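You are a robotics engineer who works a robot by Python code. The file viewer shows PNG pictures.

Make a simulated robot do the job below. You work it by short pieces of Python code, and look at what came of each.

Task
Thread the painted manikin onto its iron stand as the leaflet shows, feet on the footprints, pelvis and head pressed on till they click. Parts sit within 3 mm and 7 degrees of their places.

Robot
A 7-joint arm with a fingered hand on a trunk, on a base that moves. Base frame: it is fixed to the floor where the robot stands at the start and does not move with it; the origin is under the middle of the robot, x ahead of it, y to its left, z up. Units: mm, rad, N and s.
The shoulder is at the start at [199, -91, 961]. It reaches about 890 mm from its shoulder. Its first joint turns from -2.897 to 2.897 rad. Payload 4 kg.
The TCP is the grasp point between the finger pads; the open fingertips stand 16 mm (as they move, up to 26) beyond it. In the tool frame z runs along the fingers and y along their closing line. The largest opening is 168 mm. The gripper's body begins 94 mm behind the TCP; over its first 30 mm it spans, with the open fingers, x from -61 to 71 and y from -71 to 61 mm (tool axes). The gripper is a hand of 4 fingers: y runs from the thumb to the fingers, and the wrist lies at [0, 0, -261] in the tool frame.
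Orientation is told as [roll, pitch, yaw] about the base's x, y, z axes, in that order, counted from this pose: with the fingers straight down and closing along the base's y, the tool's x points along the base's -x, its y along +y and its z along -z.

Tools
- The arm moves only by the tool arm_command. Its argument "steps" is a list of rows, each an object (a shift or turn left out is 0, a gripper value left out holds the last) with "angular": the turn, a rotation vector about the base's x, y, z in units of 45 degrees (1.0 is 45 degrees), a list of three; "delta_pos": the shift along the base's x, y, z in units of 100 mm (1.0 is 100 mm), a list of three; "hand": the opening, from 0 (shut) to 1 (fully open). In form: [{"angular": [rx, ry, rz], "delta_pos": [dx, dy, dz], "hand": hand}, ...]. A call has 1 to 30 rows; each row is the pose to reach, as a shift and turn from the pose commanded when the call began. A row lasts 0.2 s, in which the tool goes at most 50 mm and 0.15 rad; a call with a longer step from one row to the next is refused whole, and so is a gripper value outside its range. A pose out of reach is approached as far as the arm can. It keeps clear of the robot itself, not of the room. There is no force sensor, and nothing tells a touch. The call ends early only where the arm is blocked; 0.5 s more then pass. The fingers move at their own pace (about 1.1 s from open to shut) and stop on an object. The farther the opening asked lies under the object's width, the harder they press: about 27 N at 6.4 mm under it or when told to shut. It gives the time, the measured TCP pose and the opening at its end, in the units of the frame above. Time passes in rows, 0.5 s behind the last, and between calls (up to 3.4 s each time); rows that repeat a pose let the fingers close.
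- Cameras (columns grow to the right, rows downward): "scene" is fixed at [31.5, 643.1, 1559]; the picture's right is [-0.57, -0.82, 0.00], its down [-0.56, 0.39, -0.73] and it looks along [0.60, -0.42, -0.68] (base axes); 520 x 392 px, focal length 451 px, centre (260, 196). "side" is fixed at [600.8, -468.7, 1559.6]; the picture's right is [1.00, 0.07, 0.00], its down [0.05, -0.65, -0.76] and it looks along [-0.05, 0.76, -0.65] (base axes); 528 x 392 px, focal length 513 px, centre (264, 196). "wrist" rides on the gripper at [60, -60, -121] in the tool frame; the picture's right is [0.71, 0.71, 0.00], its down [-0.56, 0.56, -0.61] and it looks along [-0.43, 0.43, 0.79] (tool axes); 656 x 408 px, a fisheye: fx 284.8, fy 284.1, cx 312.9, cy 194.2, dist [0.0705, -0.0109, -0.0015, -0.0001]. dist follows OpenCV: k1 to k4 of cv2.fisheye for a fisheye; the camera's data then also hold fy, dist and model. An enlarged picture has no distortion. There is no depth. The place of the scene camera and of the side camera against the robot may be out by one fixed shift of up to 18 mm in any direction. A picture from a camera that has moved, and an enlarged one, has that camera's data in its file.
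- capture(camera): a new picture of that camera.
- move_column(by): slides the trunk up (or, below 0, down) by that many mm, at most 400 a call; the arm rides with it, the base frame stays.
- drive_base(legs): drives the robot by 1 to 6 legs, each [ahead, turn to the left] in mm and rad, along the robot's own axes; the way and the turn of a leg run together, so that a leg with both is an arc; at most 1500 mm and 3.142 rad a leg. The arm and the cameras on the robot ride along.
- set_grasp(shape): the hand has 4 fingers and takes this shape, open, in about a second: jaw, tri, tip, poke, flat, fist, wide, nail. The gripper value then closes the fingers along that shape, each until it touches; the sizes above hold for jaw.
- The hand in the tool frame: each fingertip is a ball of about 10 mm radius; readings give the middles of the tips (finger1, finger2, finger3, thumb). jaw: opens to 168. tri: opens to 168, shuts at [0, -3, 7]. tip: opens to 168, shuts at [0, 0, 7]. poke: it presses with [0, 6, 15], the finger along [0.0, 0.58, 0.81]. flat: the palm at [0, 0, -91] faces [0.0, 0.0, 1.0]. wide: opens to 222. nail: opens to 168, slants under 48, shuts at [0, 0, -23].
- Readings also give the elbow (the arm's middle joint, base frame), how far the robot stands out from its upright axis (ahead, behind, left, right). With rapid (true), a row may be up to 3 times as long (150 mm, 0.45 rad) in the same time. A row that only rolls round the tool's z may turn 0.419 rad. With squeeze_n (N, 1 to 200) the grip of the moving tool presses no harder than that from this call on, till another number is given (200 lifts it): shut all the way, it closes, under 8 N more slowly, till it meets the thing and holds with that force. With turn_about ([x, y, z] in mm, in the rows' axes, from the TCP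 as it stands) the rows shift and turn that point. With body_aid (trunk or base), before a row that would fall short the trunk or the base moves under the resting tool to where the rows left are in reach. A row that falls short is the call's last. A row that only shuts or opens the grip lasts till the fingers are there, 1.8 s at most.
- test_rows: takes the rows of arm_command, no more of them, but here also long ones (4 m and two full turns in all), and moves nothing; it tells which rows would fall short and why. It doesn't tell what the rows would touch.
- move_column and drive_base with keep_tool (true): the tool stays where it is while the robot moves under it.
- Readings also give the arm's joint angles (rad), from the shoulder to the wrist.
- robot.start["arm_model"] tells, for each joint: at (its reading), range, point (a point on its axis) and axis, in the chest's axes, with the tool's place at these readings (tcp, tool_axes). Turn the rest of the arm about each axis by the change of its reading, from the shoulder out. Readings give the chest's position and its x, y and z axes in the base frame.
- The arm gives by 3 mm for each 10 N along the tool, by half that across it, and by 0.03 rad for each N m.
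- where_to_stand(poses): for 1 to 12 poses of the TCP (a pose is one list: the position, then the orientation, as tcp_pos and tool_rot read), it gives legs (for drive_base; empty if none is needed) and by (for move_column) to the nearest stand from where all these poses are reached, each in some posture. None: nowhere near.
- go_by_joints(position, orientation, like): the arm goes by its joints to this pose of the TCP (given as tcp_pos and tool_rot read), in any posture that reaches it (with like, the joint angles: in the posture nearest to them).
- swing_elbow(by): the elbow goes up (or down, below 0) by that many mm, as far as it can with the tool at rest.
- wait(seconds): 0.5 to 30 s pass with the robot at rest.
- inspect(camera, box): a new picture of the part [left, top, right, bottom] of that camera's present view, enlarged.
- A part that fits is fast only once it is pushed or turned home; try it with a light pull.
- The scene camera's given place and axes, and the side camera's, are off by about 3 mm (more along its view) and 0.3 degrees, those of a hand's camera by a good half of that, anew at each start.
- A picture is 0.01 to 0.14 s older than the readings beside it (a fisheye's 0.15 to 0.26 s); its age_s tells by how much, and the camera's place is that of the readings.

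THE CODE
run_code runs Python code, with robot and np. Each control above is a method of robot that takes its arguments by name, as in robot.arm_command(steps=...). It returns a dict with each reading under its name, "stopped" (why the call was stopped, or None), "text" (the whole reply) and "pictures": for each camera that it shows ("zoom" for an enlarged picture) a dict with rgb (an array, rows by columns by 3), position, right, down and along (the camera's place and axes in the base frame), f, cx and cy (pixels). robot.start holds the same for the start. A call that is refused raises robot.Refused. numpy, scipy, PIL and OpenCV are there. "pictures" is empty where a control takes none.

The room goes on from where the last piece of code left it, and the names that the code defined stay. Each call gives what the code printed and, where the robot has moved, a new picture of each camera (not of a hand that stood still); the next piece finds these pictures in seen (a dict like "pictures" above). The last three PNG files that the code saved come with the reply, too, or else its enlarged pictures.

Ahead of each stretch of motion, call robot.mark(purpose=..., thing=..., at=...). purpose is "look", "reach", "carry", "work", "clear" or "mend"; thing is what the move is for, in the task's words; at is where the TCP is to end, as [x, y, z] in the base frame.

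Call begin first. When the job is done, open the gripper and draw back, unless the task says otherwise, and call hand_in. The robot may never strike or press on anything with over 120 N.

Request:
begin()

```text
The code runs in /workdir/runs/start0.
time_s: 0.0
tcp_pos: [361.7, 165.3, 1079.8]
tool_rot: [-0.001, 0.0, -0.001]
width: 167.9
shape: jaw
fingertips: [[93.6, 0.1, 7.4], [0.2, 92.7, 6.6], [-93.5, 0.1, 7.4], [0.0, -92.2, 6.9]]
joint angles: [0.581, -1.484, -0.052, 1.623, -0.419, 1.571, -0.25]
elbow: [214.1, -72.5, 1307.2]
trunk travel left (down, up): [-525.0, 65.0]
robot x, y, heading: [0.1, 3.9, -0.005]
stands out: [467.0, 255.0, 270.0, 267.0]
chest position: [0.7, 1.1, 1040.0]
chest axes: [[1.0, 0.0, 0.0], [0.0, 1.0, 0.0], [0.0, 0.0, 1.0]]
at 0 s; pictures: scene, wrist, side
```

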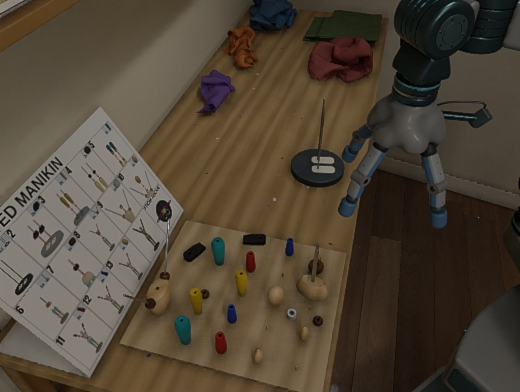

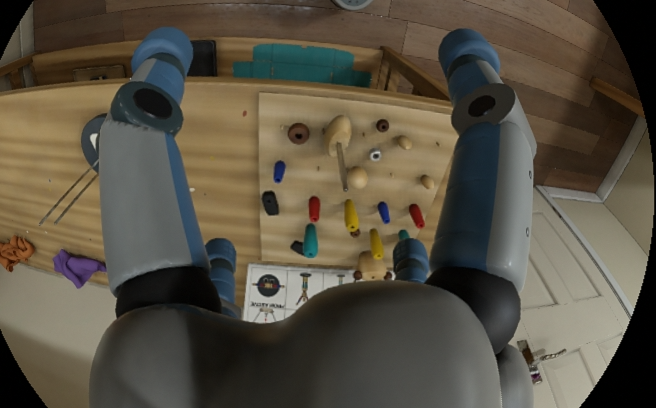

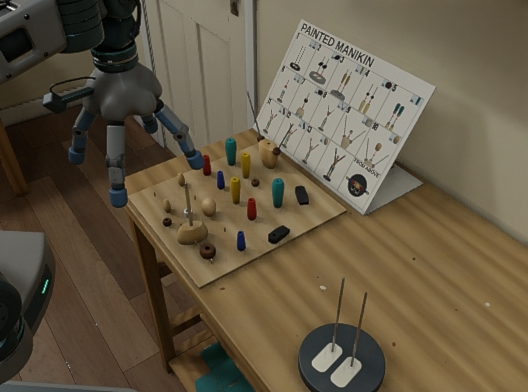

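```python
from PIL import Image
import cv2
print(robot.start.keys())
print(robot.start['arm_model'])
for k,v in robot.start['pictures'].items():
    print(k,{a:(b if a!='rgb' else b.shape) for a,b in v.items()})
r=robot.inspect(camera='side',box=[250,10,445,220])
print(r['text'])
z=r['pictures']['zoom']; print({a:(b if a!='rgb' else b.shape) for a,b in z.items()})
r=robot.inspect(camera='scene',box=[0,100,190,380])
```

```text
dict_keys(['stopped', 'text', 'time_s', 'tcp_pos', 'tool_rot', 'width', 'shape', 'fingertips', 'joint angles', 'elbow', 'trunk travel left (down, up)', 'robot x, y, heading', 'stands out', 'chest position', 'chest axes', 'pictures', 'arm_model'])
{'at': [0.5805, -1.48353, -0.05166, 1.62246, -0.41801, 1.5708, -0.24976], 'range': [[-2.86234, 2.86234], [-2.35619, 2.35619], [-1.46608, 2.05949], [0.03491, 2.56563], [-1.46608, 1.46608], [-2.00713, 2.00713], [-3.00197, 3.00197]], 'point': [[60.0, 0.0, -159.7], [198.8, -91.1, -79.7], [198.8, -91.1, 0.1], [212.6, -73.6, 263.8], [343.6, 92.5, 299.8], [362.1, 165.1, 299.8], [362.1, 165.1, 229.8]], 'axis': [[0.0, 0.0, -1.0], [0.0, 0.0, -1.0], [-0.7852, 0.6193, 0.0], [-0.7852, 0.6193, 0.0], [0.0, 0.0, -1.0], [-0.969, 0.2472, 0.0], [0.0, 0.0001, -1.0]], 'slides': [False, False, False, False, False, False, False], 'tcp': [362.1, 165.1, 39.0], 'tool_axes': [[-1.0, 0.0, 0.0], [0.0, 1.0, 0.0001], [0.0, 0.0001, -1.0]]}
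scene {'position': array([  31.5,  643.1, 1559. ]), 'right': array([-0.5735, -0.8192,  0.    ]), 'down': array([-0.558 ,  0.3906, -0.7322]), 'along': array([ 0.5998, -0.4199, -0.6811]), 'f': 450.9, 'cx': 260.0, 'cy': 196.0, 'age_s': 0.045, 'rgb': (392, 520, 3)}
wrist {'position': array([ 302.5,  104.8, 1201. ]), 'right': array([-7.080e-01,  7.062e-01,  6.000e-04]), 'down': array([0.5575, 0.5584, 0.6145]), 'along': array([ 0.4336,  0.4353, -0.7889]), 'f': 284.8, 'cx': 312.9, 'cy': 194.2, 'fy': 284.1, 'dist': array([ 0.0705, -0.0109, -0.0015, -0.0001]), 'model': 'fisheye', 'age_s': 0.188, 'rgb': (408, 656, 3)}
side {'position': array([ 600.8, -468.7, 1559.6]), 'right': array([0.9974, 0.0719, 0.    ]), 'down': array([ 0.0469, -0.6513, -0.7574]), 'along': array([-0.0544,  0.7554, -0.653 ]), 'f': 513.1, 'cx': 264.0, 'cy': 196.0, 'age_s': 0.024, 'rgb': (392, 528, 3)}
1.87 times; it has an f, cx and cy of its own
{'position': array([ 600.8, -468.7, 1559.6]), 'right': array([0.9974, 0.0719, 0.    ]), 'down': array([ 0.0469, -0.6513, -0.7574]), 'along': array([-0.0544,  0.7554, -0.653 ]), 'f': 957.8, 'cx': 108.1, 'cy': 347.2, 'age_s': 0.024, 'rgb': (392, 528, 3)}
at 0 s; pictures: 002_zoom.png, 003_zoom.png
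```

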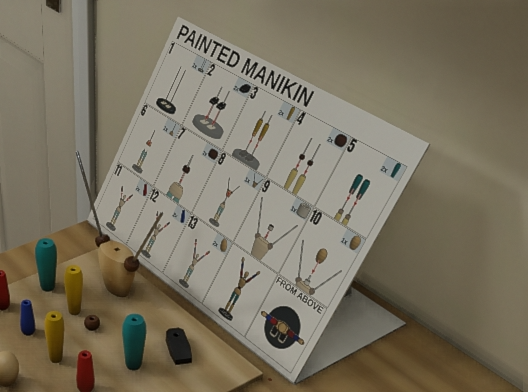

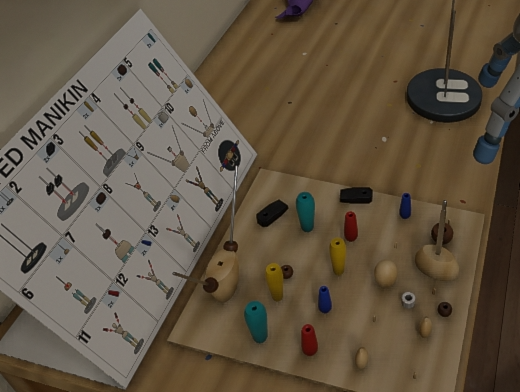

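```python
import numpy as np
def save(name,a): Image.fromarray(np.clip(a,0,255).astype(np.uint8)).save(name)
def zoom(cam,box):
    return robot.inspect(camera=cam,box=box)['pictures']['zoom']
def ray(p,u,v):
    if p.get('model')=='fisheye':
        K=np.array([[p['f'],0,p['cx']],[0,p['fy'],p['cy']],[0,0,1.]])
        q=cv2.fisheye.undistortPoints(np.array([[[u,v]]],float),K,np.array(p['dist'],float))[0,0]
        x,y=q
    else:
        x=(u-p['cx'])/p['f']; y=(v-p['cy'])/p.get('fy',p['f'])
    d=np.array(p['right'])*x+np.array(p['down'])*y+np.array(p['along'])
    return np.array(p['position'],float),d/np.linalg.norm(d)
def proj(p,X):
    X=np.atleast_2d(np.array(X,float))-p['position']
    c=np.stack([X@p['right'],X@p['down'],X@p['along']],1)
    if p.get('model')=='fisheye':
        r=np.hypot(c[:,0],c[:,1]); th=np.arctan2(r,c[:,2]); k=p['dist']
        td=th*(1+k[0]*th**2+k[1]*th**4+k[2]*th**6+k[3]*th**8)
        s=td/np.maximum(r,1e-9)
        return np.stack([p['f']*c[:,0]*s+p['cx'],p['fy']*c[:,1]*s+p['cy']],1)
    return np.stack([p['f']*c[:,0]/c[:,2]+p['cx'],p.get('fy',p['f'])*c[:,1]/c[:,2]+p['cy']],1)
def mosaic(cam,box,scale=6,reps=1):
    base=robot.start['pictures'][cam]
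    H,W=base['rgb'].shape[:2]
    tw,th=W/scale,H/scale
    l,t,r,b=box
    out=np.zeros((int((b-t)*scale),int((r-l)*scale),3));wt=np.zeros(out.shape[:2]+(1,))
    P=dict(base);P['f']=base['f']*scale;P['cx']=(base['cx']-l)*scale;P['cy']=(base['cy']-t)*scale
    nx=int(np.ceil((r-l-tw)/(tw-4)))+1; ny=int(np.ceil((b-t-th)/(th-4)))+1
    for x in np.linspace(l,r-tw,nx):
      for y in np.linspace(t,b-th,ny):
        for k in range(reps):
            z=zoom(cam,[int(round(x)),int(round(y)),int(round(x))+int(round(tw)),int(round(y))+int(round(th))])
            s=P['f']/z['f']
            M=np.array([[s,0,P['cx']-s*z['cx']+0.5*s-0.5],[0,s,P['cy']-s*z['cy']+0.5*s-0.5]])
            im=cv2.warpAffine(z['rgb'].astype(np.float32),M,(out.shape[1],out.shape[0]),flags=cv2.INTER_CUBIC,borderMode=cv2.BORDER_REPLICATE)
            m=np.ones(z['rgb'].shape[:2],np.float32);m[:2]=0;m[-2:]=0;m[:,:2]=0;m[:,-2:]=0
            m=cv2.warpAffine(m,M,(out.shape[1],out.shape[0]))[...,None]
            out+=im*m;wt+=m
    P['rgb']=out/np.maximum(wt,1e-6)
    return P
L=mosaic('side',[250,12,442,218])
src=np.array([[302,19],[435,87],[363,212],[255,128]],float)
src=(src-[250,12])*6
Hh=cv2.getPerspectiveTransform(src.astype(np.float32),np.float32([[20,20],[1680,20],[1680,1240],[20,1240]]))
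leaf=cv2.warpPerspective(L['rgb'],Hh,(1700,1300),flags=cv2.INTER_CUBIC)
save('leaf.png',leaf*1.4); save('leafraw.png',L['rgb']*1.3)
```

```text
at 0 s; pictures: leaf.png, leafraw.png
```

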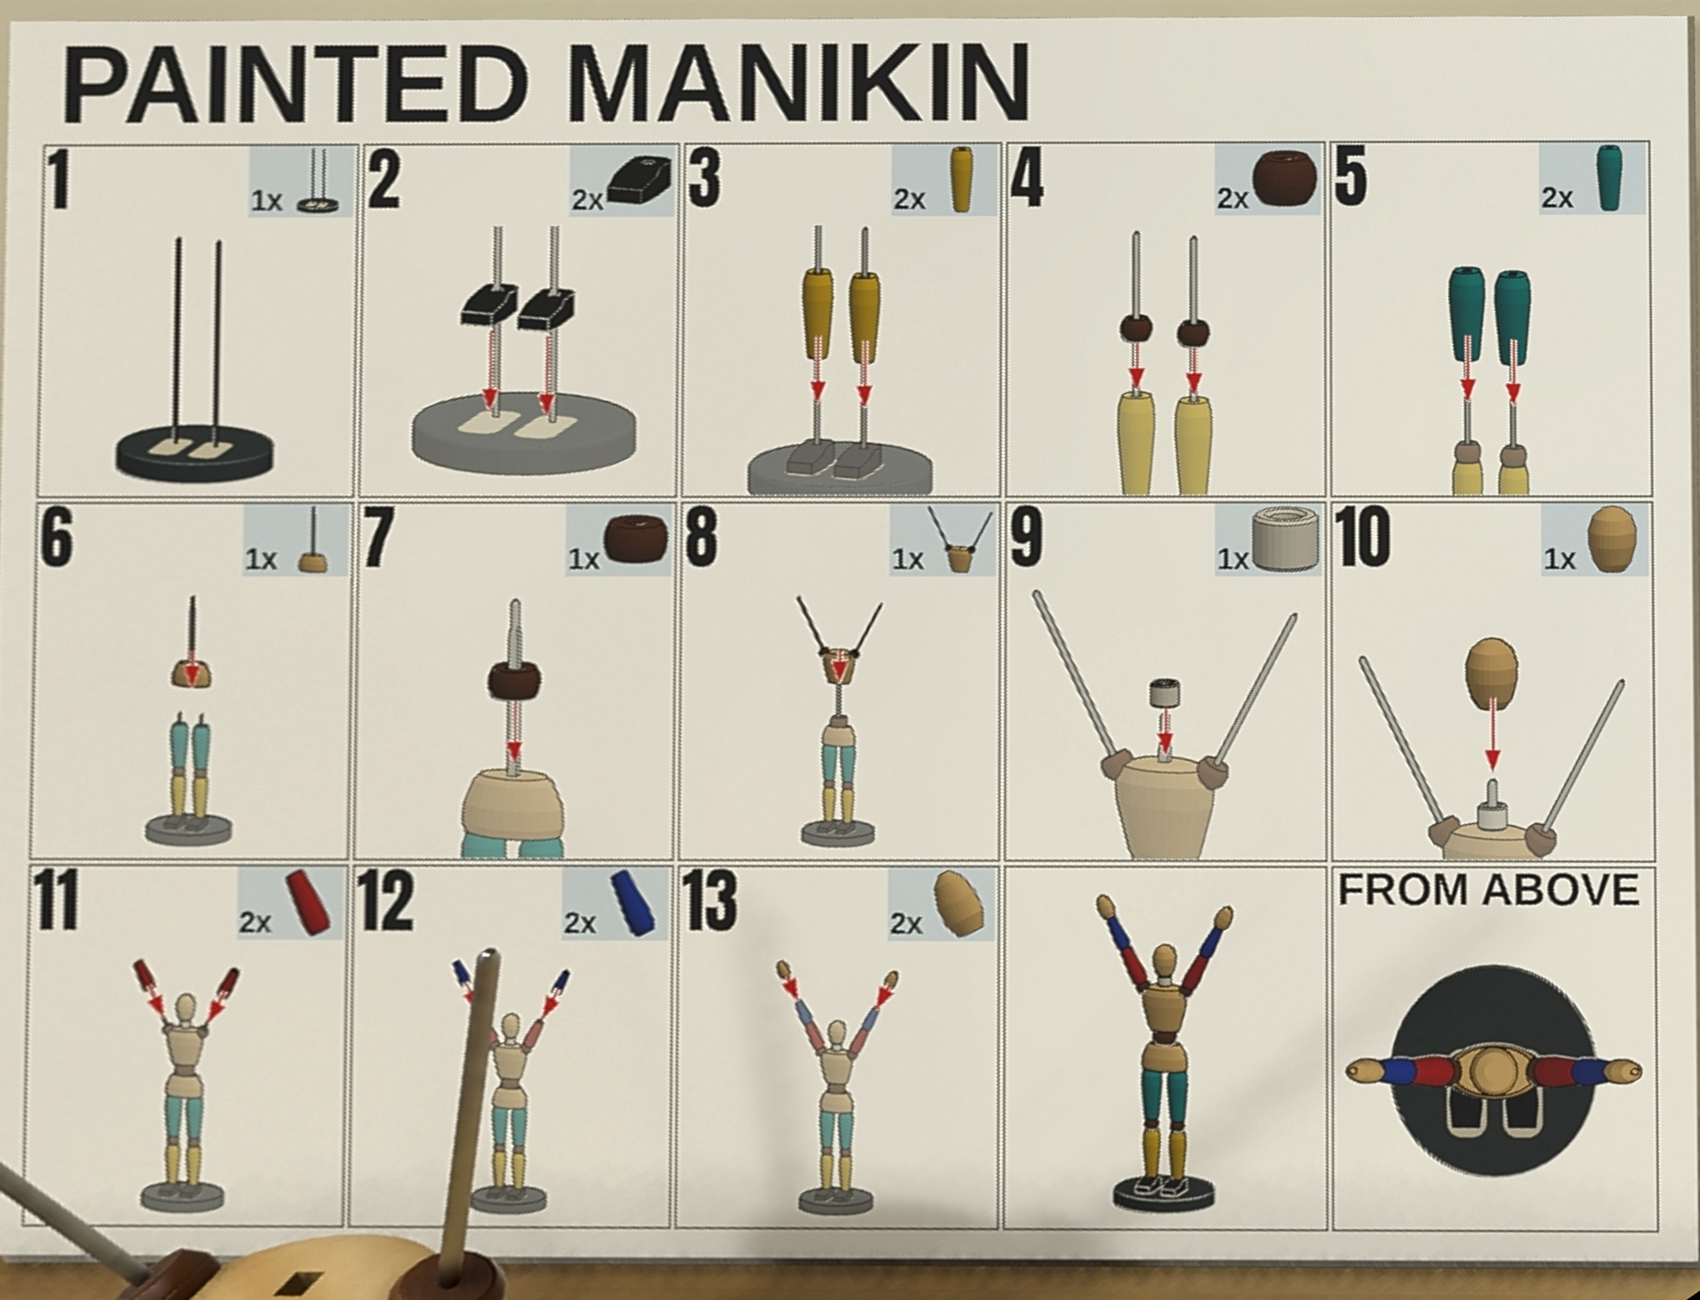

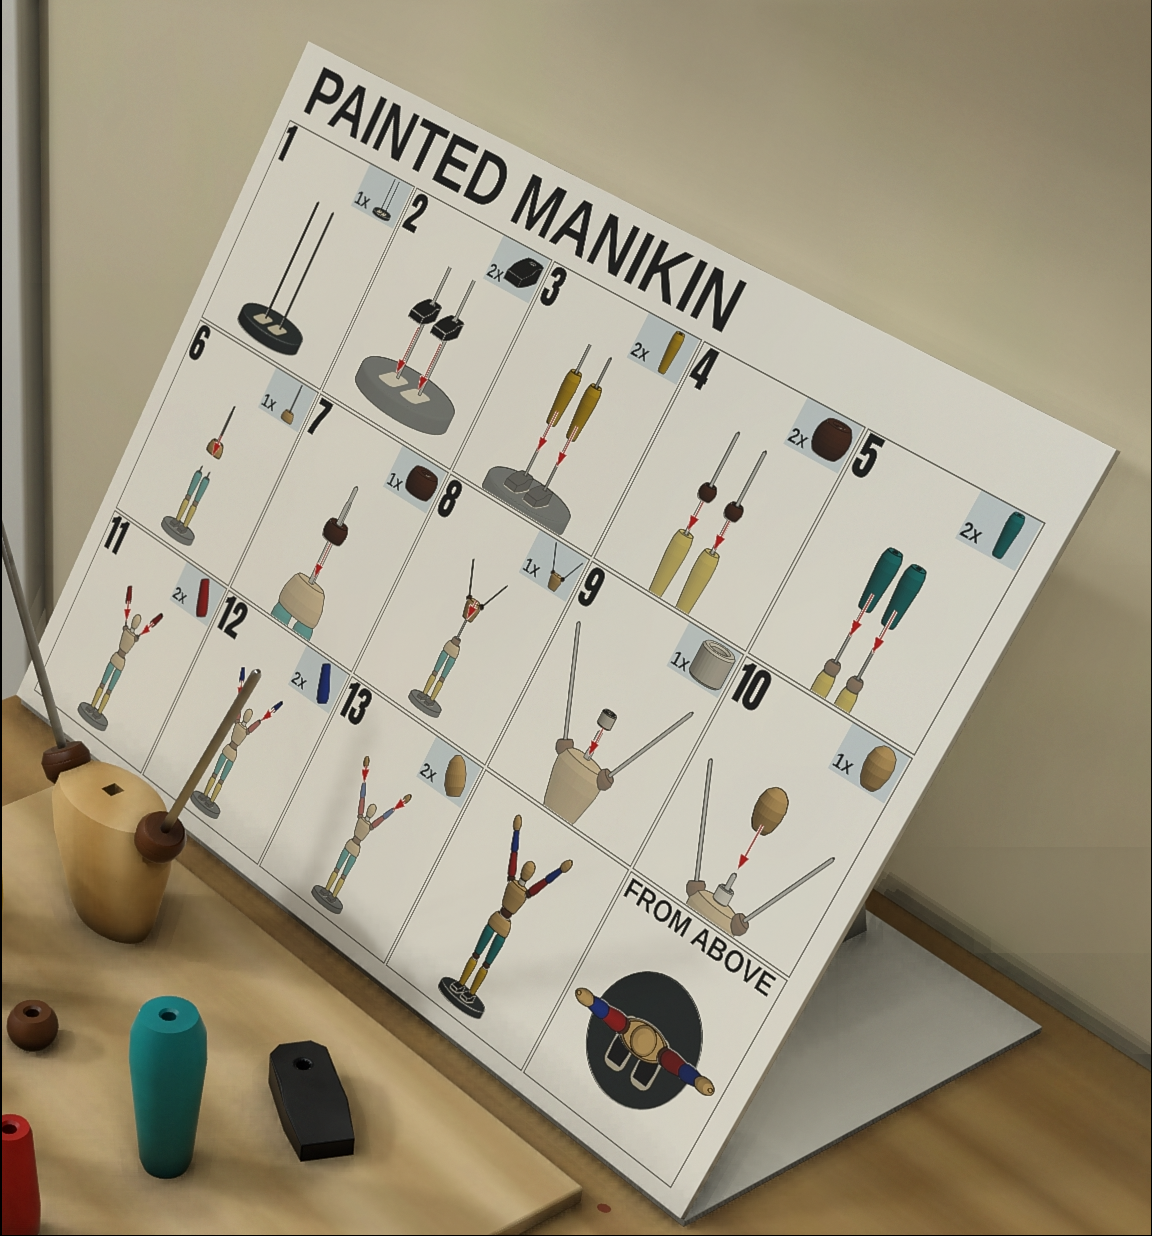

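```python
A=mosaic('side',[130,105,350,290])
B=mosaic('scene',[115,205,355,392])
save('A.png',A['rgb']*1.4);save('B.png',B['rgb']*1.7)
SA=mosaic('side',[290,268,395,392]); SB=mosaic('scene',[280,92,368,194])
o=np.zeros((744,630+528,3));o[:,:630]=SA['rgb']*1.4;o[:612,630:]=SB['rgb']*1.7
save('S.png',o)
```

```text
at 0 s; pictures: A.png, B.png, S.png
```

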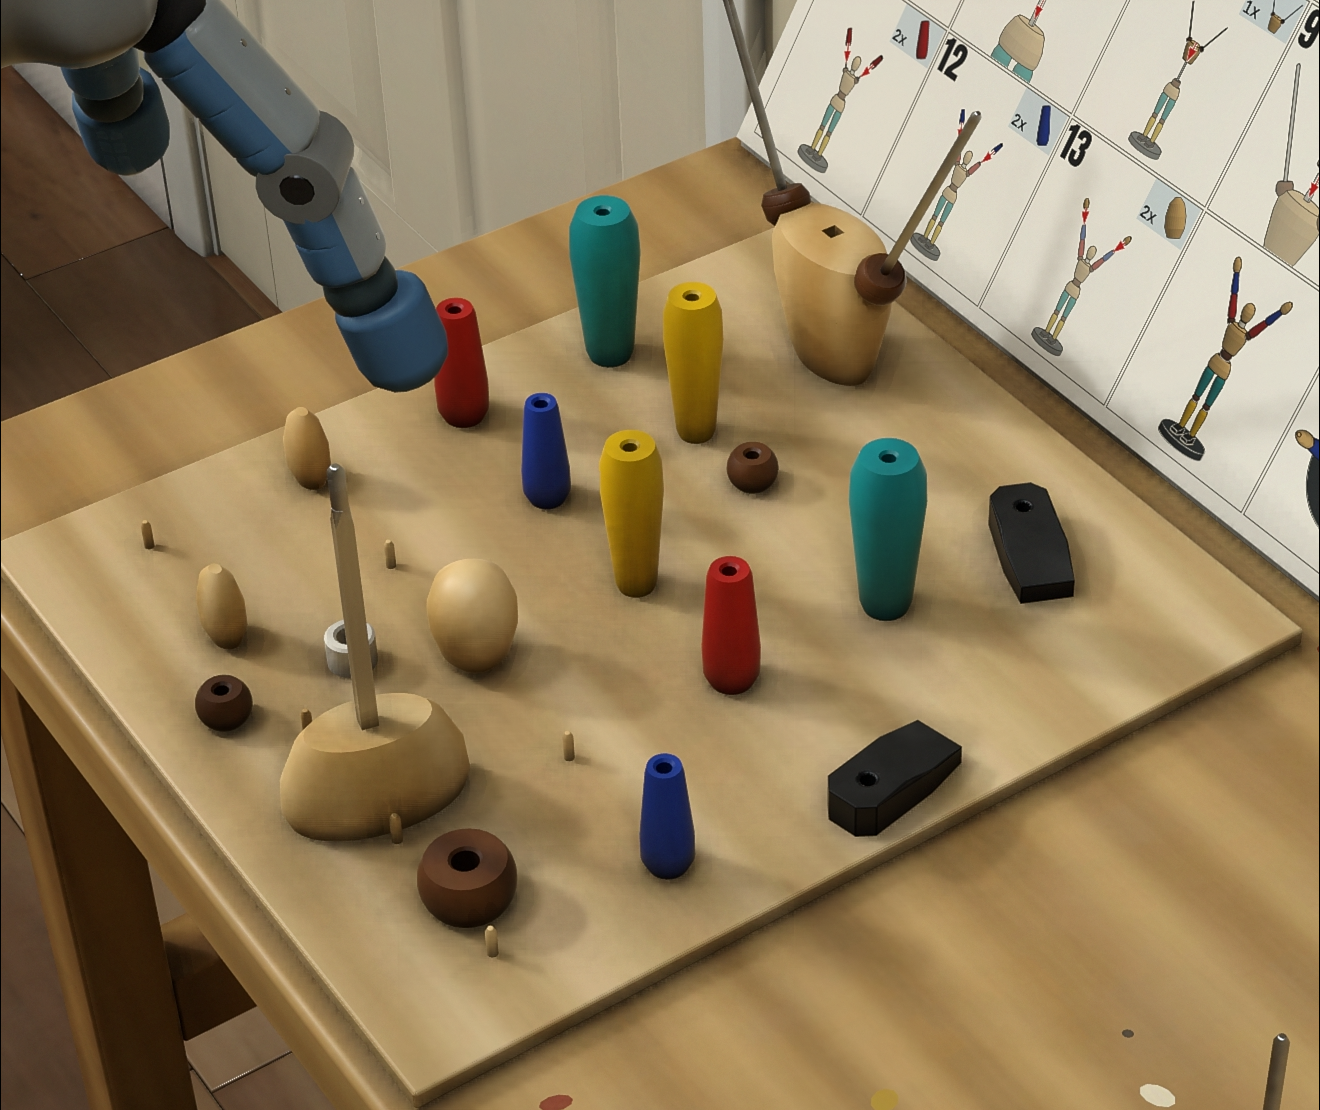

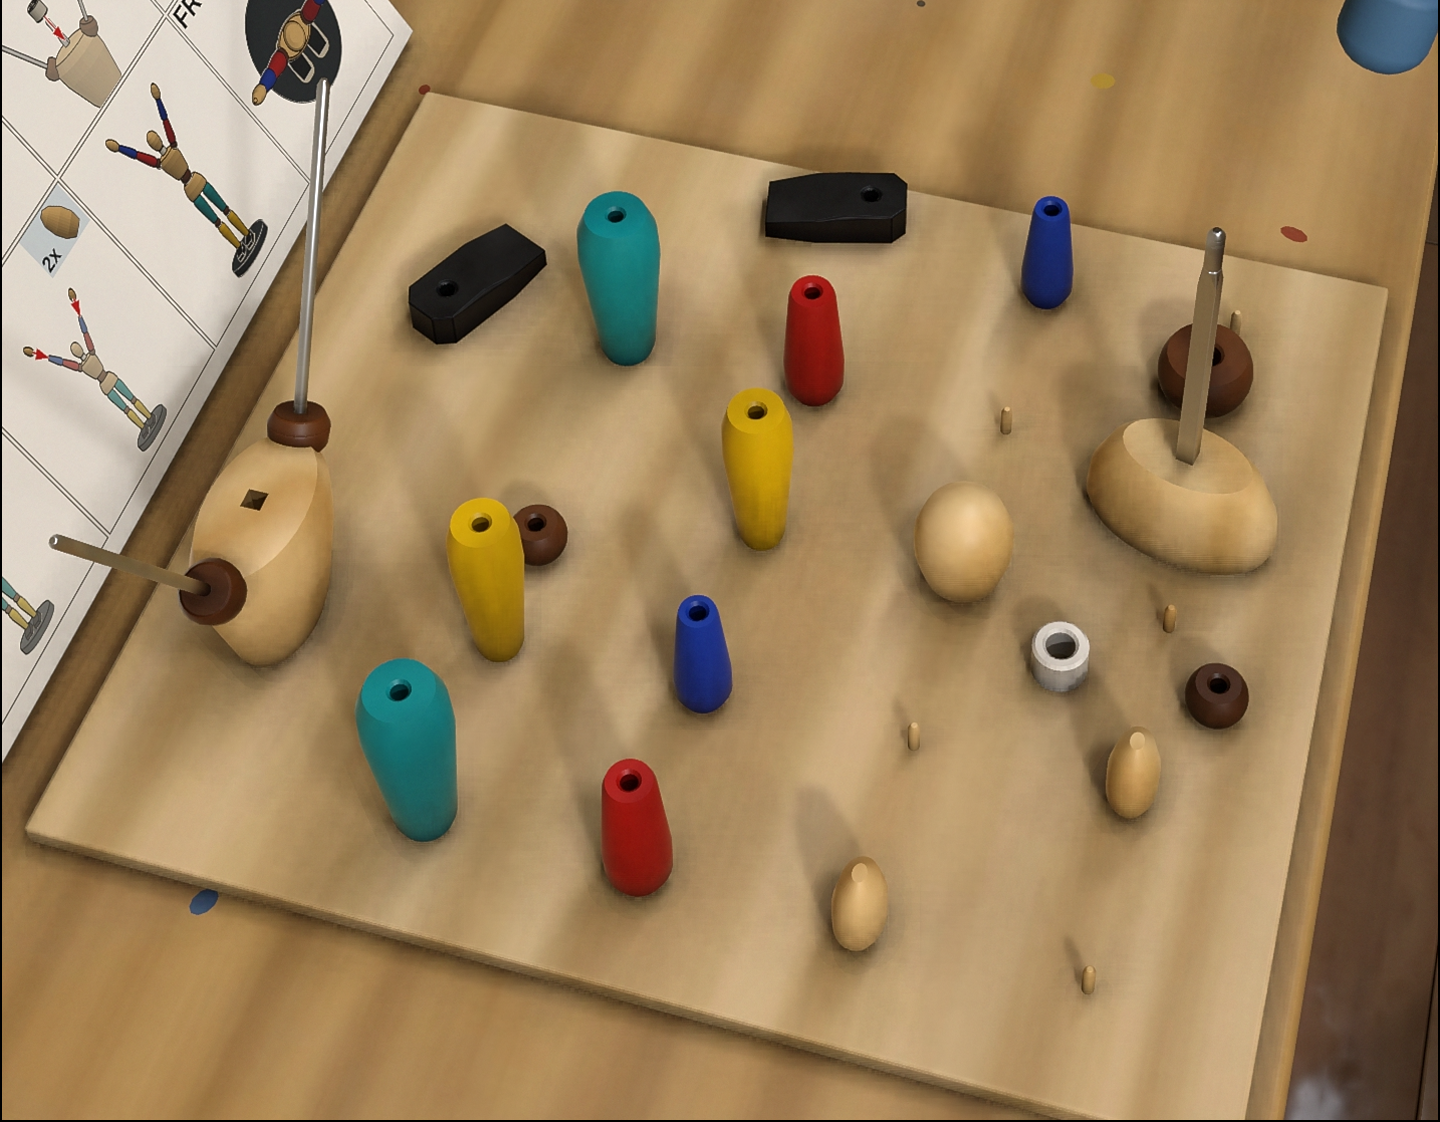

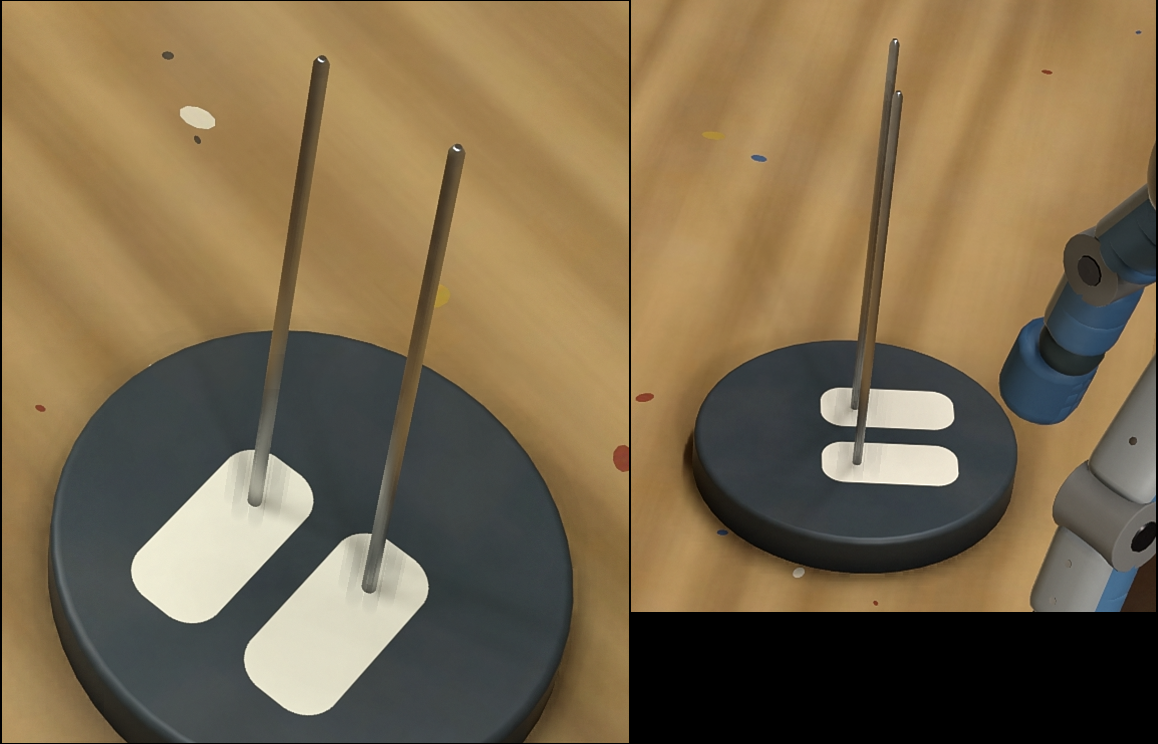

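```python
W0=zoom('wrist',[255,90,455,290])
print({a:(b if a!='rgb' else b.shape) for a,b in W0.items()})
save('W0.png',cv2.resize(W0['rgb'],None,fx=2,fy=2,interpolation=cv2.INTER_CUBIC)*1.4)
HA=mosaic('side',[35,20,215,215]); HB=mosaic('scene',[330,60,500,235])
save('HA.png',HA['rgb']*1.5); save('HB.png',HB['rgb']*1.9)
```

```text
{'position': array([ 302.5,  104.8, 1201. ]), 'right': array([-7.080e-01,  7.062e-01,  6.000e-04]), 'down': array([0.5575, 0.5584, 0.6145]), 'along': array([ 0.4336,  0.4353, -0.7889]), 'f': 837.6, 'cx': 183.9, 'cy': 342.6, 'age_s': 0.188, 'rgb': (656, 656, 3)}
at 0 s; pictures: W0.png, HA.png, HB.png
```

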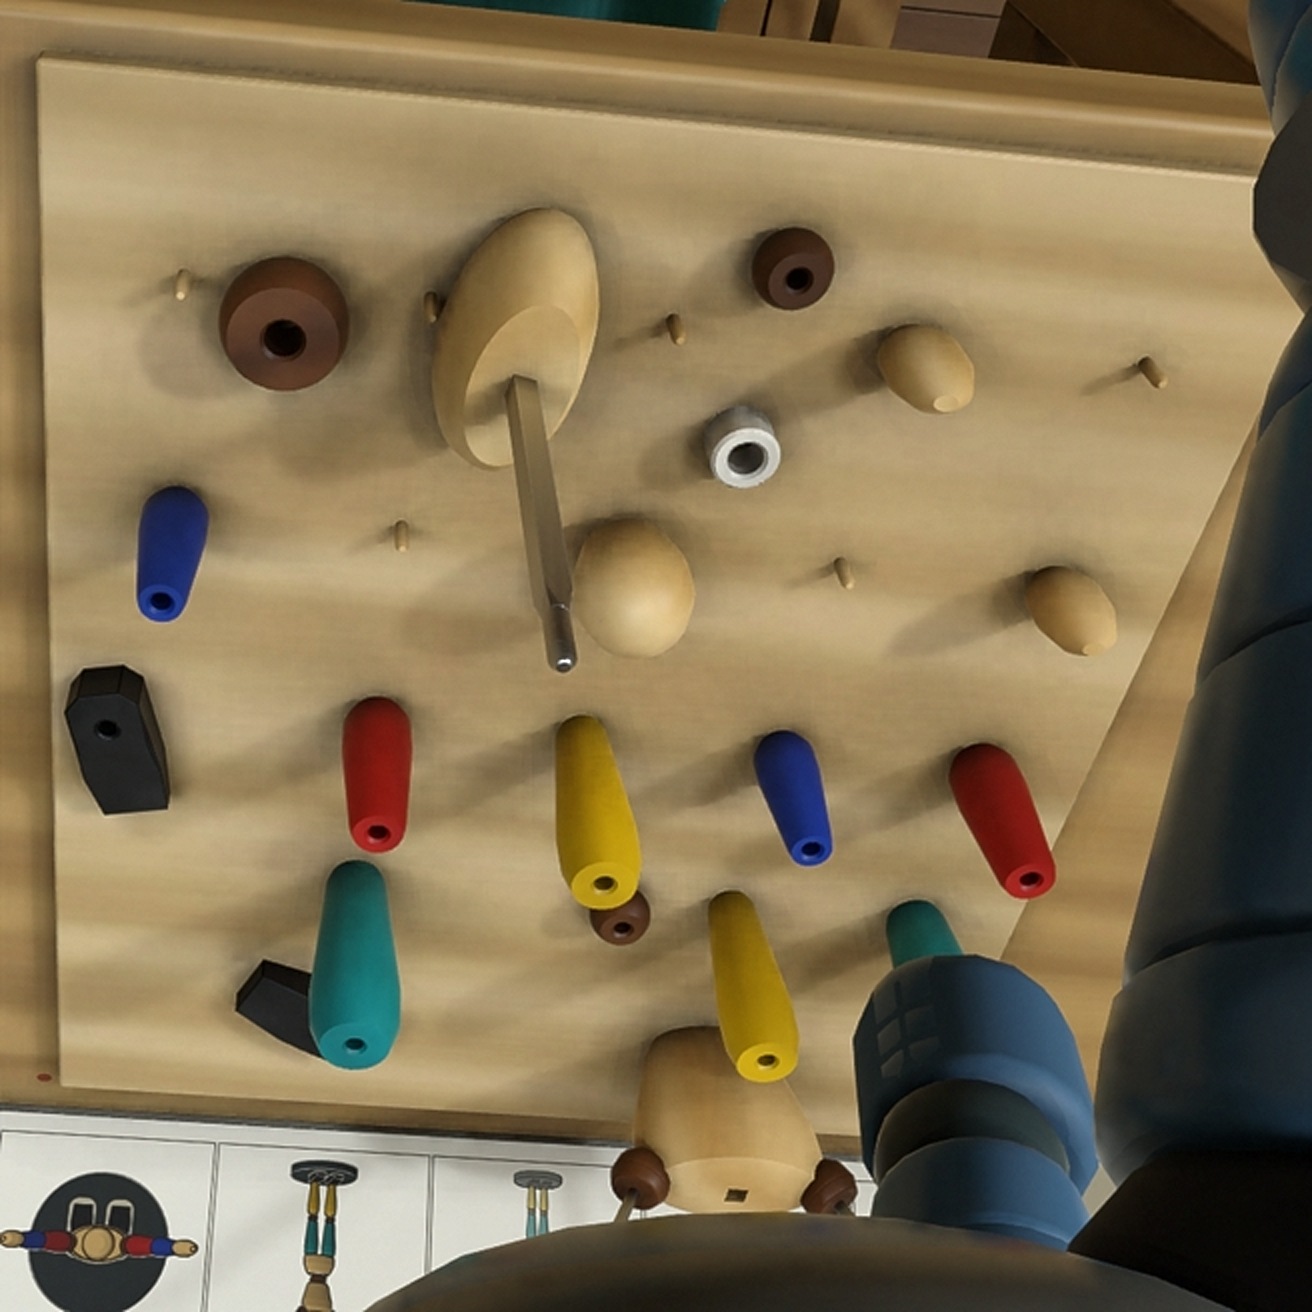

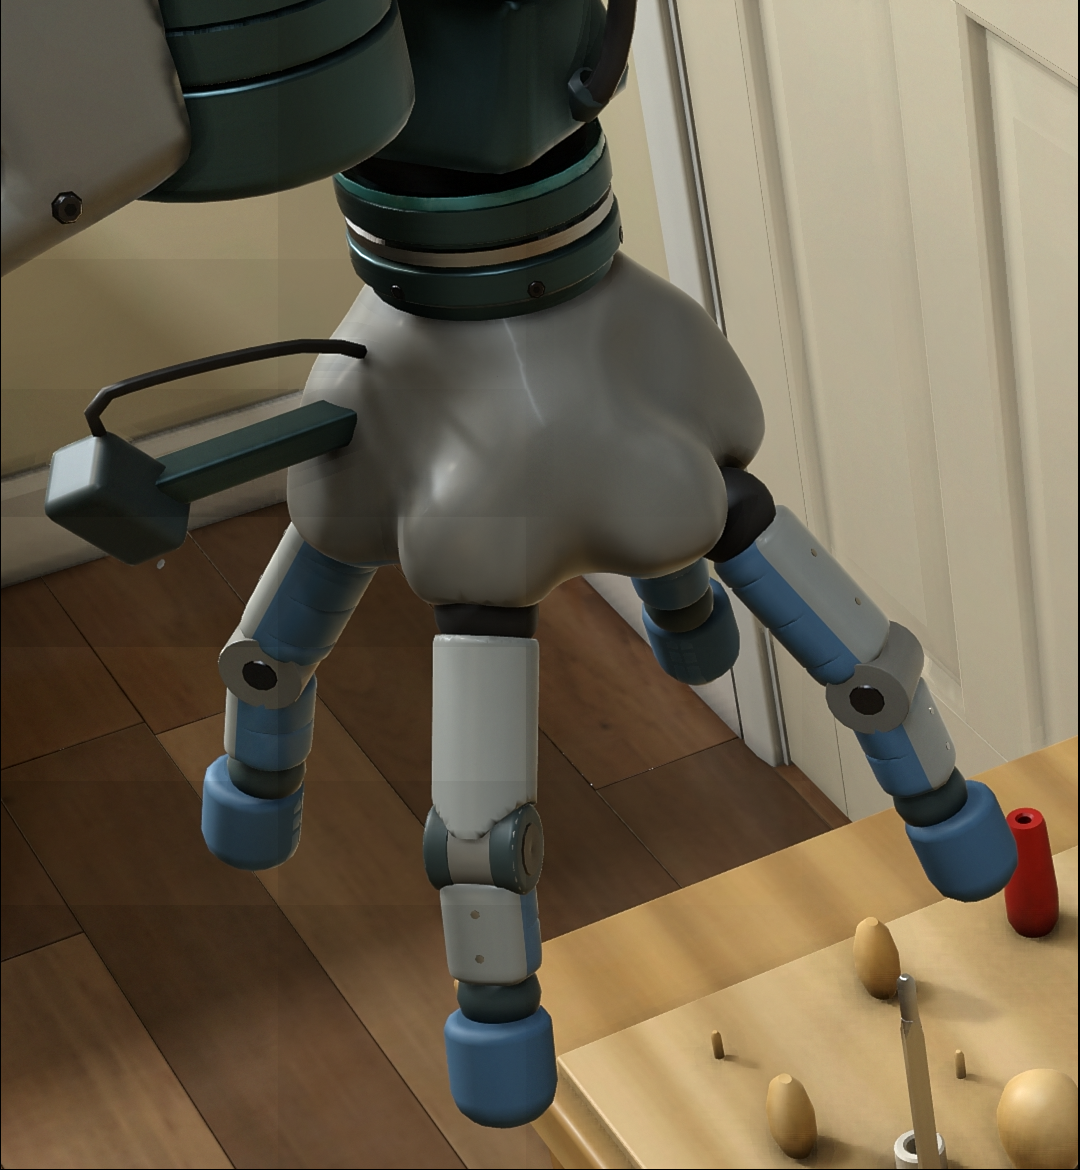

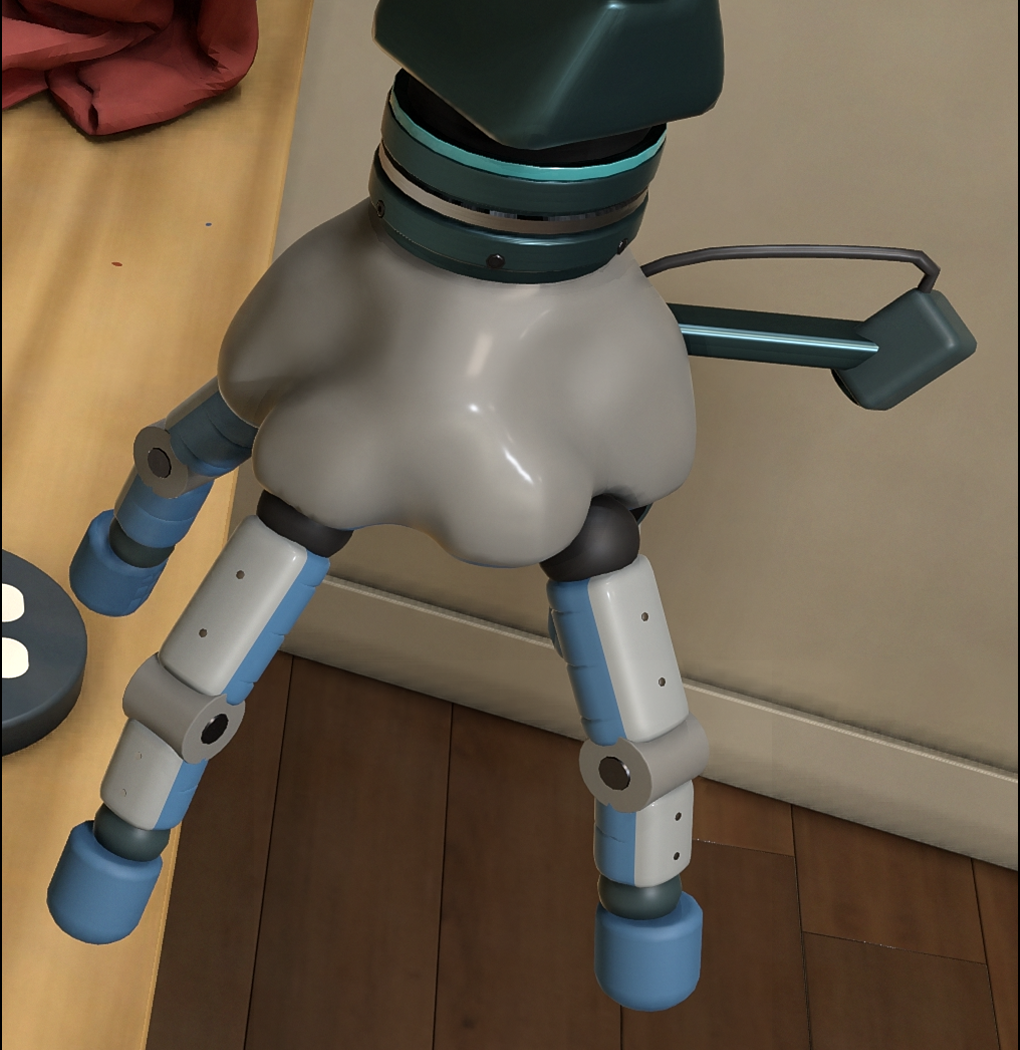

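```python
from scipy.optimize import least_squares
from scipy.spatial.transform import Rotation as Rot
np.set_printoptions(precision=2,suppress=True,linewidth=160)
W0b=dict(W0);W0b['f']*=2;W0b['cx']*=2;W0b['cy']*=2
R0=np.diag([-1.,1,-1])
def toolR(rpy): return Rot.from_euler('xyz',rpy).as_matrix()@R0
obs={ # name: [(cam,pic,u,v)]
'teal1':[(A,603,211),(B,399,691)],
'teal2':[(A,888,457),(B,616,215),(W0b,354,1044)],
'yel1':[(A,691,296),(B,481,524),(W0b,766,1060)],
'yel2':[(A,629,446),(B,757,411),(W0b,604,883)],
'red1':[(A,454,308),(B,629,781),(W0b,1030,879)],
'red2':[(A,729,569),(B,813,291),(W0b,378,832)],
'blue1':[(A,540,403),(B,698,611),(W0b,812,849)],
'blue2':[(A,663,767),(B,1052,209),(W0b,161,601)],
'knee1':[(A,753,454),(B,535,523),(W0b,623,927)],
'knee2':[(A,221,689),(B,1219,683),(W0b,798,278)],
'waist':[(A,464,860),(W0b,284,339)],
'neck':[(B,1060,645),(W0b,746,457)],
'foot1':[(A,1022,505),(B,447,288)],
'foot2':[(A,867,778),(B,871,194),(W0b,107,728)],
'chest':[(A,833,231),(B,254,499),(W0b,736,1195)],
'spine':[(A,334,467),(B,1216,231),(W0b,564,664)],
'hand1':[(A,302,411),(B,859,872),(W0b,1093,647)],
'hand2':[(A,214,568),(B,1137,741),(W0b,946,403)],
'bc1':[(A,1301,631),(B,428,92),(W0b,61,1086)],
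'bc2':[(A,416,1094),(B,1387,288),(W0b,39,58)],
'peg1':[(A,568,733),(B,1006,408),(W0b,402,548)],
'peg2':[(A,390,541),(B,913,724),(W0b,848,585)],
'peg3':[(A,146,522),(B,1089,967),(W0b,1162,384)],
'peg4':[(A,491,928),(B,1236,312),(W0b,182,297)],
'rodLtop':[(SA,321,58),(SB,899-630,93)],
'rodRtop':[(SA,457,147),(SB,895-630,41)],
'rodLbot':[(SA,255,501),(SB,857-630,461)],
'rodRbot':[(SA,369,589),(SB,855-630,406)],
'armtipA':[(A,976,114),(B,324,81)],
'spotY':[(A,884,1099),(B,1103,81)],
'spotR':[(A,556,1102),(B,1294,234)],
'spotG':[(A,1128,1033),(B,921,4)],
}
def camname(p):
    if np.linalg.norm(p['position']-robot.start['pictures']['side']['position'])<1: return 'side'
    if np.linalg.norm(p['position']-robot.start['pictures']['scene']['position'])<1: return 'scene'
    return 'wrist'
CAL={'side':np.zeros(6),'scene':np.zeros(6),'wrist':np.zeros(6)}
def corr(p,cal=None):
    cal=cal or CAL
    n=camname(p); c=cal[n]; q=dict(p)
    M=np.array([p['right'],p['down'],p['along']]).T
    U,_,Vt=np.linalg.svd(M); M=U@Vt
    q['position']=p['position']+(M@c[:3] if n=='wrist' else c[:3])
    M=M@Rot.from_rotvec(c[3:]*np.pi/180).as_matrix()
    q['right'],q['down'],q['along']=M.T
    return q
def tri(ol,cal=None):
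    Aa=np.zeros((3,3));b=np.zeros(3);rs=[]
    for p,u,v in ol:
        o,d=ray(corr(p,cal),u,v);P=np.eye(3)-np.outer(d,d);Aa+=P;b+=P@o;rs.append((o,P))
    X=np.linalg.solve(Aa,b)
    return X,np.concatenate([P@(X-o) for o,P in rs])
s=robot.start; Rt=toolR(s['tool_rot']); tips=np.array(s['tcp_pos'])+np.array(s['fingertips'])@Rt.T
known=[(tips[3],HA,501,1066,2.5),(tips[0],HA,253,812,2.5),(tips[2],HA,961,843,2.5),(tips[0],HB,649,952,2.5),(tips[1],HB,105,885,2.5),(tips[2],HB,118,563,2.5)]
def unpack(x): return {'side':np.r_[x[:3]+x[18:21],x[3:6]],'scene':np.r_[x[6:9]+x[18:21],x[9:12]],'wrist':x[12:18]}
def res(x):
    cal=unpack(x); r=[]
    for k,ol in obs.items(): r.append(tri(ol,cal)[1]/0.3)
    for X,p,u,v,sg in known:
        o,d=ray(corr(p,cal),u,v); r.append(np.cross(X-o,d)/sg)
    r.append(x/np.array([3,3,3,.3,.3,.3]*2+[1.7]*3+[.17]*3+[10]*3))
    return np.concatenate(r)
sol=least_squares(res,np.zeros(21),loss='soft_l1'); CAL=unpack(sol.x); print(CAL)
P={}
for k,ol in obs.items():
    X,r=tri(ol);P[k]=X;print(k,X,round(np.abs(r).max(),2))
for X,p,u,v,sg in known: print(proj(corr(p),X),u,v)
```

```text
{'side': array([ 5.73,  4.11, -7.5 ,  0.1 ,  0.08, -0.08]), 'scene': array([ 5.58,  4.69, -5.83, -0.03, -0.02,  0.17]), 'wrist': array([-0.52, -2.  ,  3.37,  0.18, -0.04, -0.08])}
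teal1 [458.92 517.7  872.27] 0.09
teal2 [577.12 373.85 872.83] 0.12
yel1 [498.13 469.67 868.49] 0.32
yel2 [485.11 378.39 868.67] 0.09
red1 [406.29 474.37 854.49] 0.1
red2 [524.64 330.59 854.96] 0.12
blue1 [445.72 426.31 848.57] 0.11
blue2 [511.62 239.47 848.64] 0.12
knee1 [523.09 441.75 816.18] 0.3
knee2 [349.78 298.42 816.41] 0.07
waist [447.73 220.32 820.43] 0.17
neck [389.   329.91 815.66] 0.11
foot1 [625.91 417.83 817.45] 0.12
foot2 [576.36 270.47 817.13] 0.2
chest [548.23 521.26 865.09] 0.01
spine [409.57 263.07 948.49] 0.3
hand1 [354.06 430.99 835.43] 0.12
hand2 [340.85 339.99 835.62] 0.28
bc1 [728.39 372.3  802.7 ] 0.36
bc2 [443.98 137.61 801.97] 0.28
peg1 [472.66 287.51 814.52] 0.17
peg2 [393.91 383.29 814.26] 0.18
peg3 [301.77 387.75 814.34] 0.2
peg4 [459.65 196.76 814.57] 0.22
rodLtop [684.77  12.9  996.93] 0.15
rodRtop [714.47 -11.02 996.82] 0.1
rodLbot [685.84  12.33 813.8 ] 0.07
rodRbot [715.41 -11.87 813.53] 0.16
armtipA [602.11 454.99 963.73] 0.13
spotY [588.55 151.65 795.4 ] 0.11
spotR [486.65 143.19 795.15] 0.11
spotG [664.69 184.2  795.12] 0.14
[[ 505.06 1065.  ]] 501 1066
[[255.69 819.71]] 253 812
[[962.12 852.01]] 961 843
[[644.4 952.2]] 649 952
[[107.27 884.98]] 105 885
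[[119.13 571.51]] 118 563
at 0 s; pictures: none, as the robot has not moved
```

```python
def crop(p,X,half_mm,size=500,gamma=1.0,gain=1.4,raw=False):
    q=corr(p); uv=proj(q,X)[0]; d=(np.array(X)-q['position'])@q['along']
    h=half_mm*p['f']/d; s=size/(2*h)
    M=np.array([[s,0,-(uv[0]-h)*s+0.5*s-0.5],[0,s,-(uv[1]-h)*s+0.5*s-0.5]])
    im=cv2.warpAffine(p['rgb'].astype(np.float32),M,(size,size),flags=cv2.INTER_CUBIC)
    o=dict(p);o['f']=p['f']*s;o['cx']=(p['cx']-(uv[0]-h))*s;o['cy']=(p['cy']-(uv[1]-h))*s
    o['rgb']=np.clip(255*(np.clip(im,0,255)/255)**gamma*gain,0,255)
    return o
def tile(name,ps,cols=3):
    s=ps[0]['rgb'].shape[0]; rows=(len(ps)+cols-1)//cols
    o=np.zeros((rows*s,cols*s,3)); out=[]
    for i,p in enumerate(ps):
        r,c=divmod(i,cols); o[r*s:(r+1)*s,c*s:(c+1)*s]=p['rgb']
        q=dict(p);q['cx']=p['cx']+c*s;q['cy']=p['cy']+r*s;out.append(q)
    save(name,o); return out
c1=P['foot1']+[0,-12,-6]; c2=P['foot2']+[8,10,-6]
WF=zoom('wrist',[252,183,292,223]); WF1=zoom('wrist',[280,228,320,268])
F=tile('F.png',[crop(p,c,38,gamma=0.5,gain=1.5) for p,c in [(A,c2),(B,c2),(WF,c2),(A,c1),(B,c1),(WF1,c1)]])
```

```text
at 0 s; pictures: F.png
```

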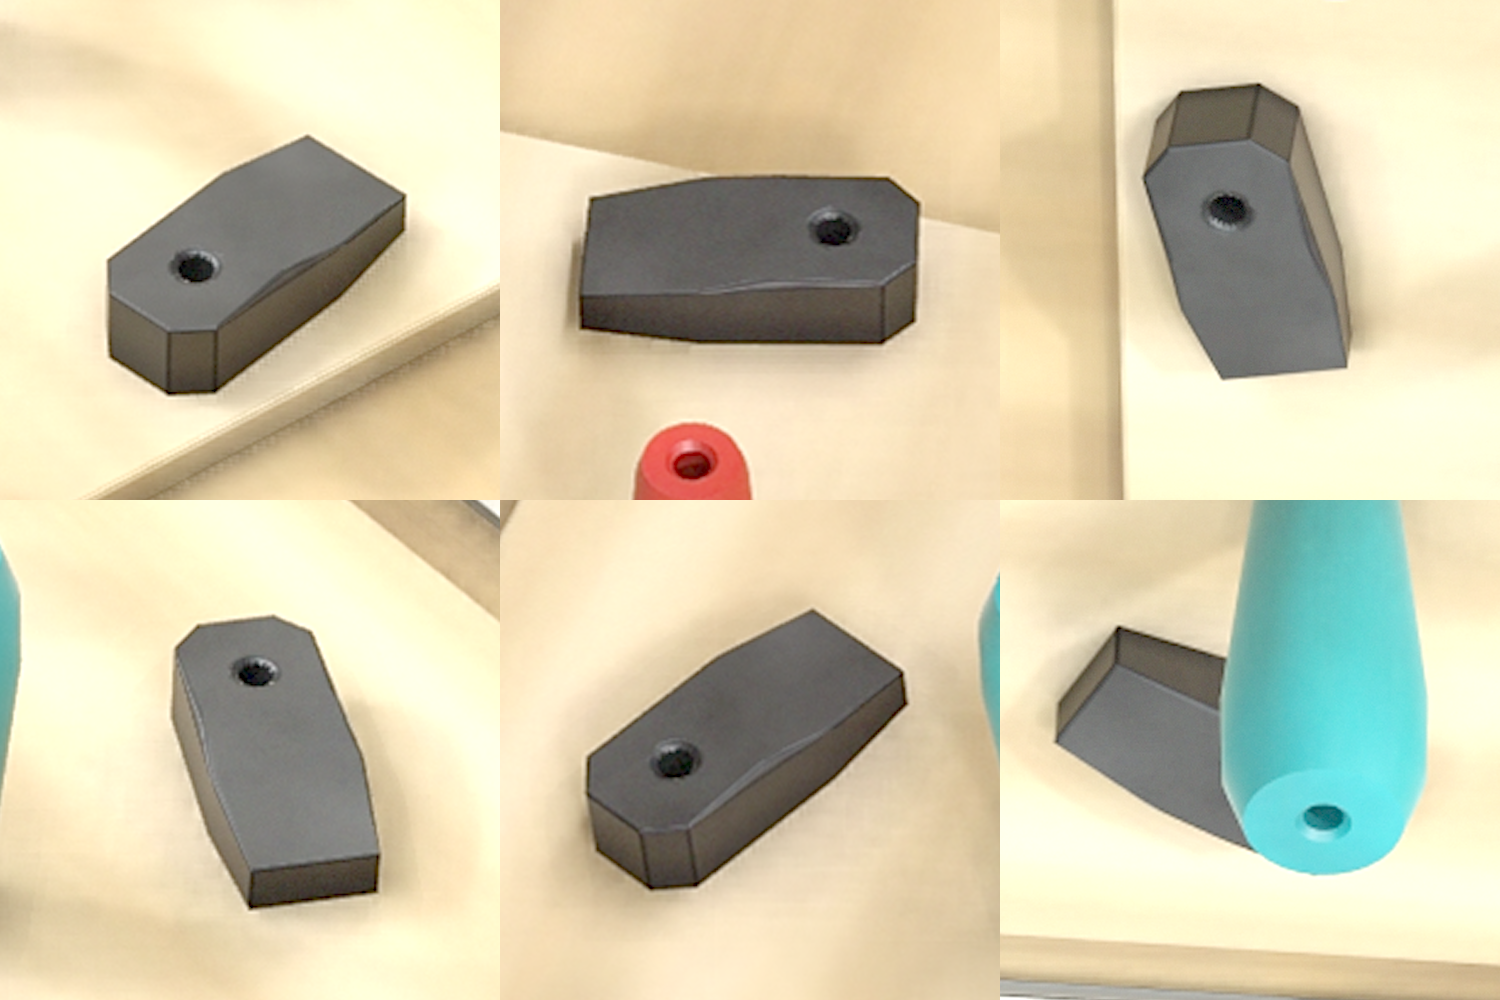

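```python
def T(*ol):
    X,r=tri(ol); return X
def onz(p,u,v,z):
    o,d=ray(corr(p),u,v); return o+d*(z-o[2])/d[2]
f2={'toeL':T((F[0],308,135),(F[1],582,295),(F[2],1347,368)),'toeR':T((F[0],405,195),(F[1],591,199),(F[2],1224,379)),
'heelL':T((F[0],110,296),(F[1],915,265),(F[2],1252,140)),'heelR':T((F[0],168,332),(F[1],920,203),(F[2],1170,147)),
'sideL':T((F[0],108,260),(F[1],883,287),(F[2],1289,162)),'sideR':T((F[0],217,331),(F[1],888,178),(F[2],1144,179)),'hole':T((F[0],195,267),(F[1],833,229),(F[2],1227,210)),
'botmidL':onz(F[1],695,342,802),'botheelL':T((F[0],110,357),(F[1],914,321),(F[2],1259,84))}
f1={'toeL':T((F[3],379,854),(F[4],812,609),(F[5],1057,741)),'toeR':T((F[3],253,870),(F[4],902,671),(F[5],1116,664)),
'heelL':T((F[3],274,616),(F[4],589,794)),'heelR':T((F[3],198,625),(F[4],644,833)),'hole':T((F[3],255,672),(F[4],676,761))}
for f in (f2,f1):
    ax=(f['toeL']+f['toeR']-f['heelL']-f['heelR'])[:2];ax/=np.linalg.norm(ax);print('heading',np.degrees(np.arctan2(ax[1],ax[0])),f['hole'])
    for k,X in f.items():
        d=X-f['hole'];print(k,np.array([d[:2]@ax,np.cross(ax,d[:2]),X[2]]))
# footprints
for nm,pts in {'L':[(131,570),(192,623),(313,498),(252,450)],'R':[(244,660),(309,715),(429,585),(366,533)]}.items():
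    print(nm,[onz(SA,u,v,813.7)[:2] for u,v in pts])
print('fp scene',[onz(SB,u-630,v,813.7)[:2] for u,v in [(821,405),(955,411),(821,462),(959,470)]])
print('stand rim',[onz(SB,u-630,v,813.7)[:2] for u,v in [(695,440),(1016,455),(850,341),(860,540)]])
print('edge',[onz(B,u,v,795)[:2] for u,v in [(1437,130),(1284,1118)]],[onz(A,u,v,795)[:2] for u,v in [(0,660),(330,1108)]])
S0=robot.start['pictures']
print('edge far',onz(S0['scene'],388,15,795),onz(S0['scene'],365,170,795))
print('leaflet', T((L,308,42),(S0['scene'],-60,185)) ,T((L,1118,451),(S0['scene'],103,107)),T((L,685,1222),(B,412,34)),T((L,20,700),(S0['scene'],91,377)))
cc=P['chest']+[0,0,20]; pc=P['spine']-[0,0,85]
CH=mosaic('side',[235,80,325,175]); WP=zoom('wrist',[300,108,390,198])
G=tile('G.png',[crop(CH,cc,100,600),crop(B,cc,100,600,gain=1.7),crop(W0b,cc,100,600),crop(A,pc,70,600),crop(B,pc,70,600,gain=1.7),crop(WP,pc,70,600)])
```

```text
heading 52.04446327705075 [576.52 270.53 816.81]
toeL [ 37.74   9.93 811.11]
toeR [ 37.82  -9.65 810.97]
heelL [-12.45   6.12 816.18]
heelR [-12.84  -5.84 816.8 ]
sideL [ -7.79  10.91 816.63]
sideR [ -7.63 -10.95 816.69]
hole [  0.     0.   816.81]
botmidL [ 20.48  10.8  802.  ]
botheelL [-12.54   5.83 803.09]
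heading -74.56514563794046 [626.16 417.78 816.92]
toeL [ 37.75   9.77 810.96]
toeR [ 37.7   -9.73 810.88]
heelL [-12.58   6.02 816.63]
heelR [-12.63  -5.98 816.77]
hole [  0.     0.   816.92]
L [array([652.14, -11.07]), array([668.18, -25.47]), array([701.57,  14.42]), array([685.42,  28.33])]
R [array([681.55, -35.09]), array([697.79, -49.29]), array([731.2 ,  -9.75]), array([715.37,   4.69])]
fp scene [array([724.63,   0.02]), array([687.52, -45.15]), array([694.42,  25.28]), array([656.29, -19.36])]
stand rim [array([737.36,  60.17]), array([649.7 , -46.14]), array([752.83, -40.57]), array([646.03,  44.73])]
edge [array([494.5 ,  63.26]), array([242.56, 363.7 ])] [array([259.44, 329.83]), array([416.94, 135.89])]
edge far [1325.67 -932.64  795.  ] [ 627.24 -101.86  795.  ]
leaflet [ 630.11  725.35 1121.32] [ 876.86  452.83 1060.6 ] [764.86 360.83 798.46] [496.55 682.99 797.68]
at 0 s; pictures: G.png
```

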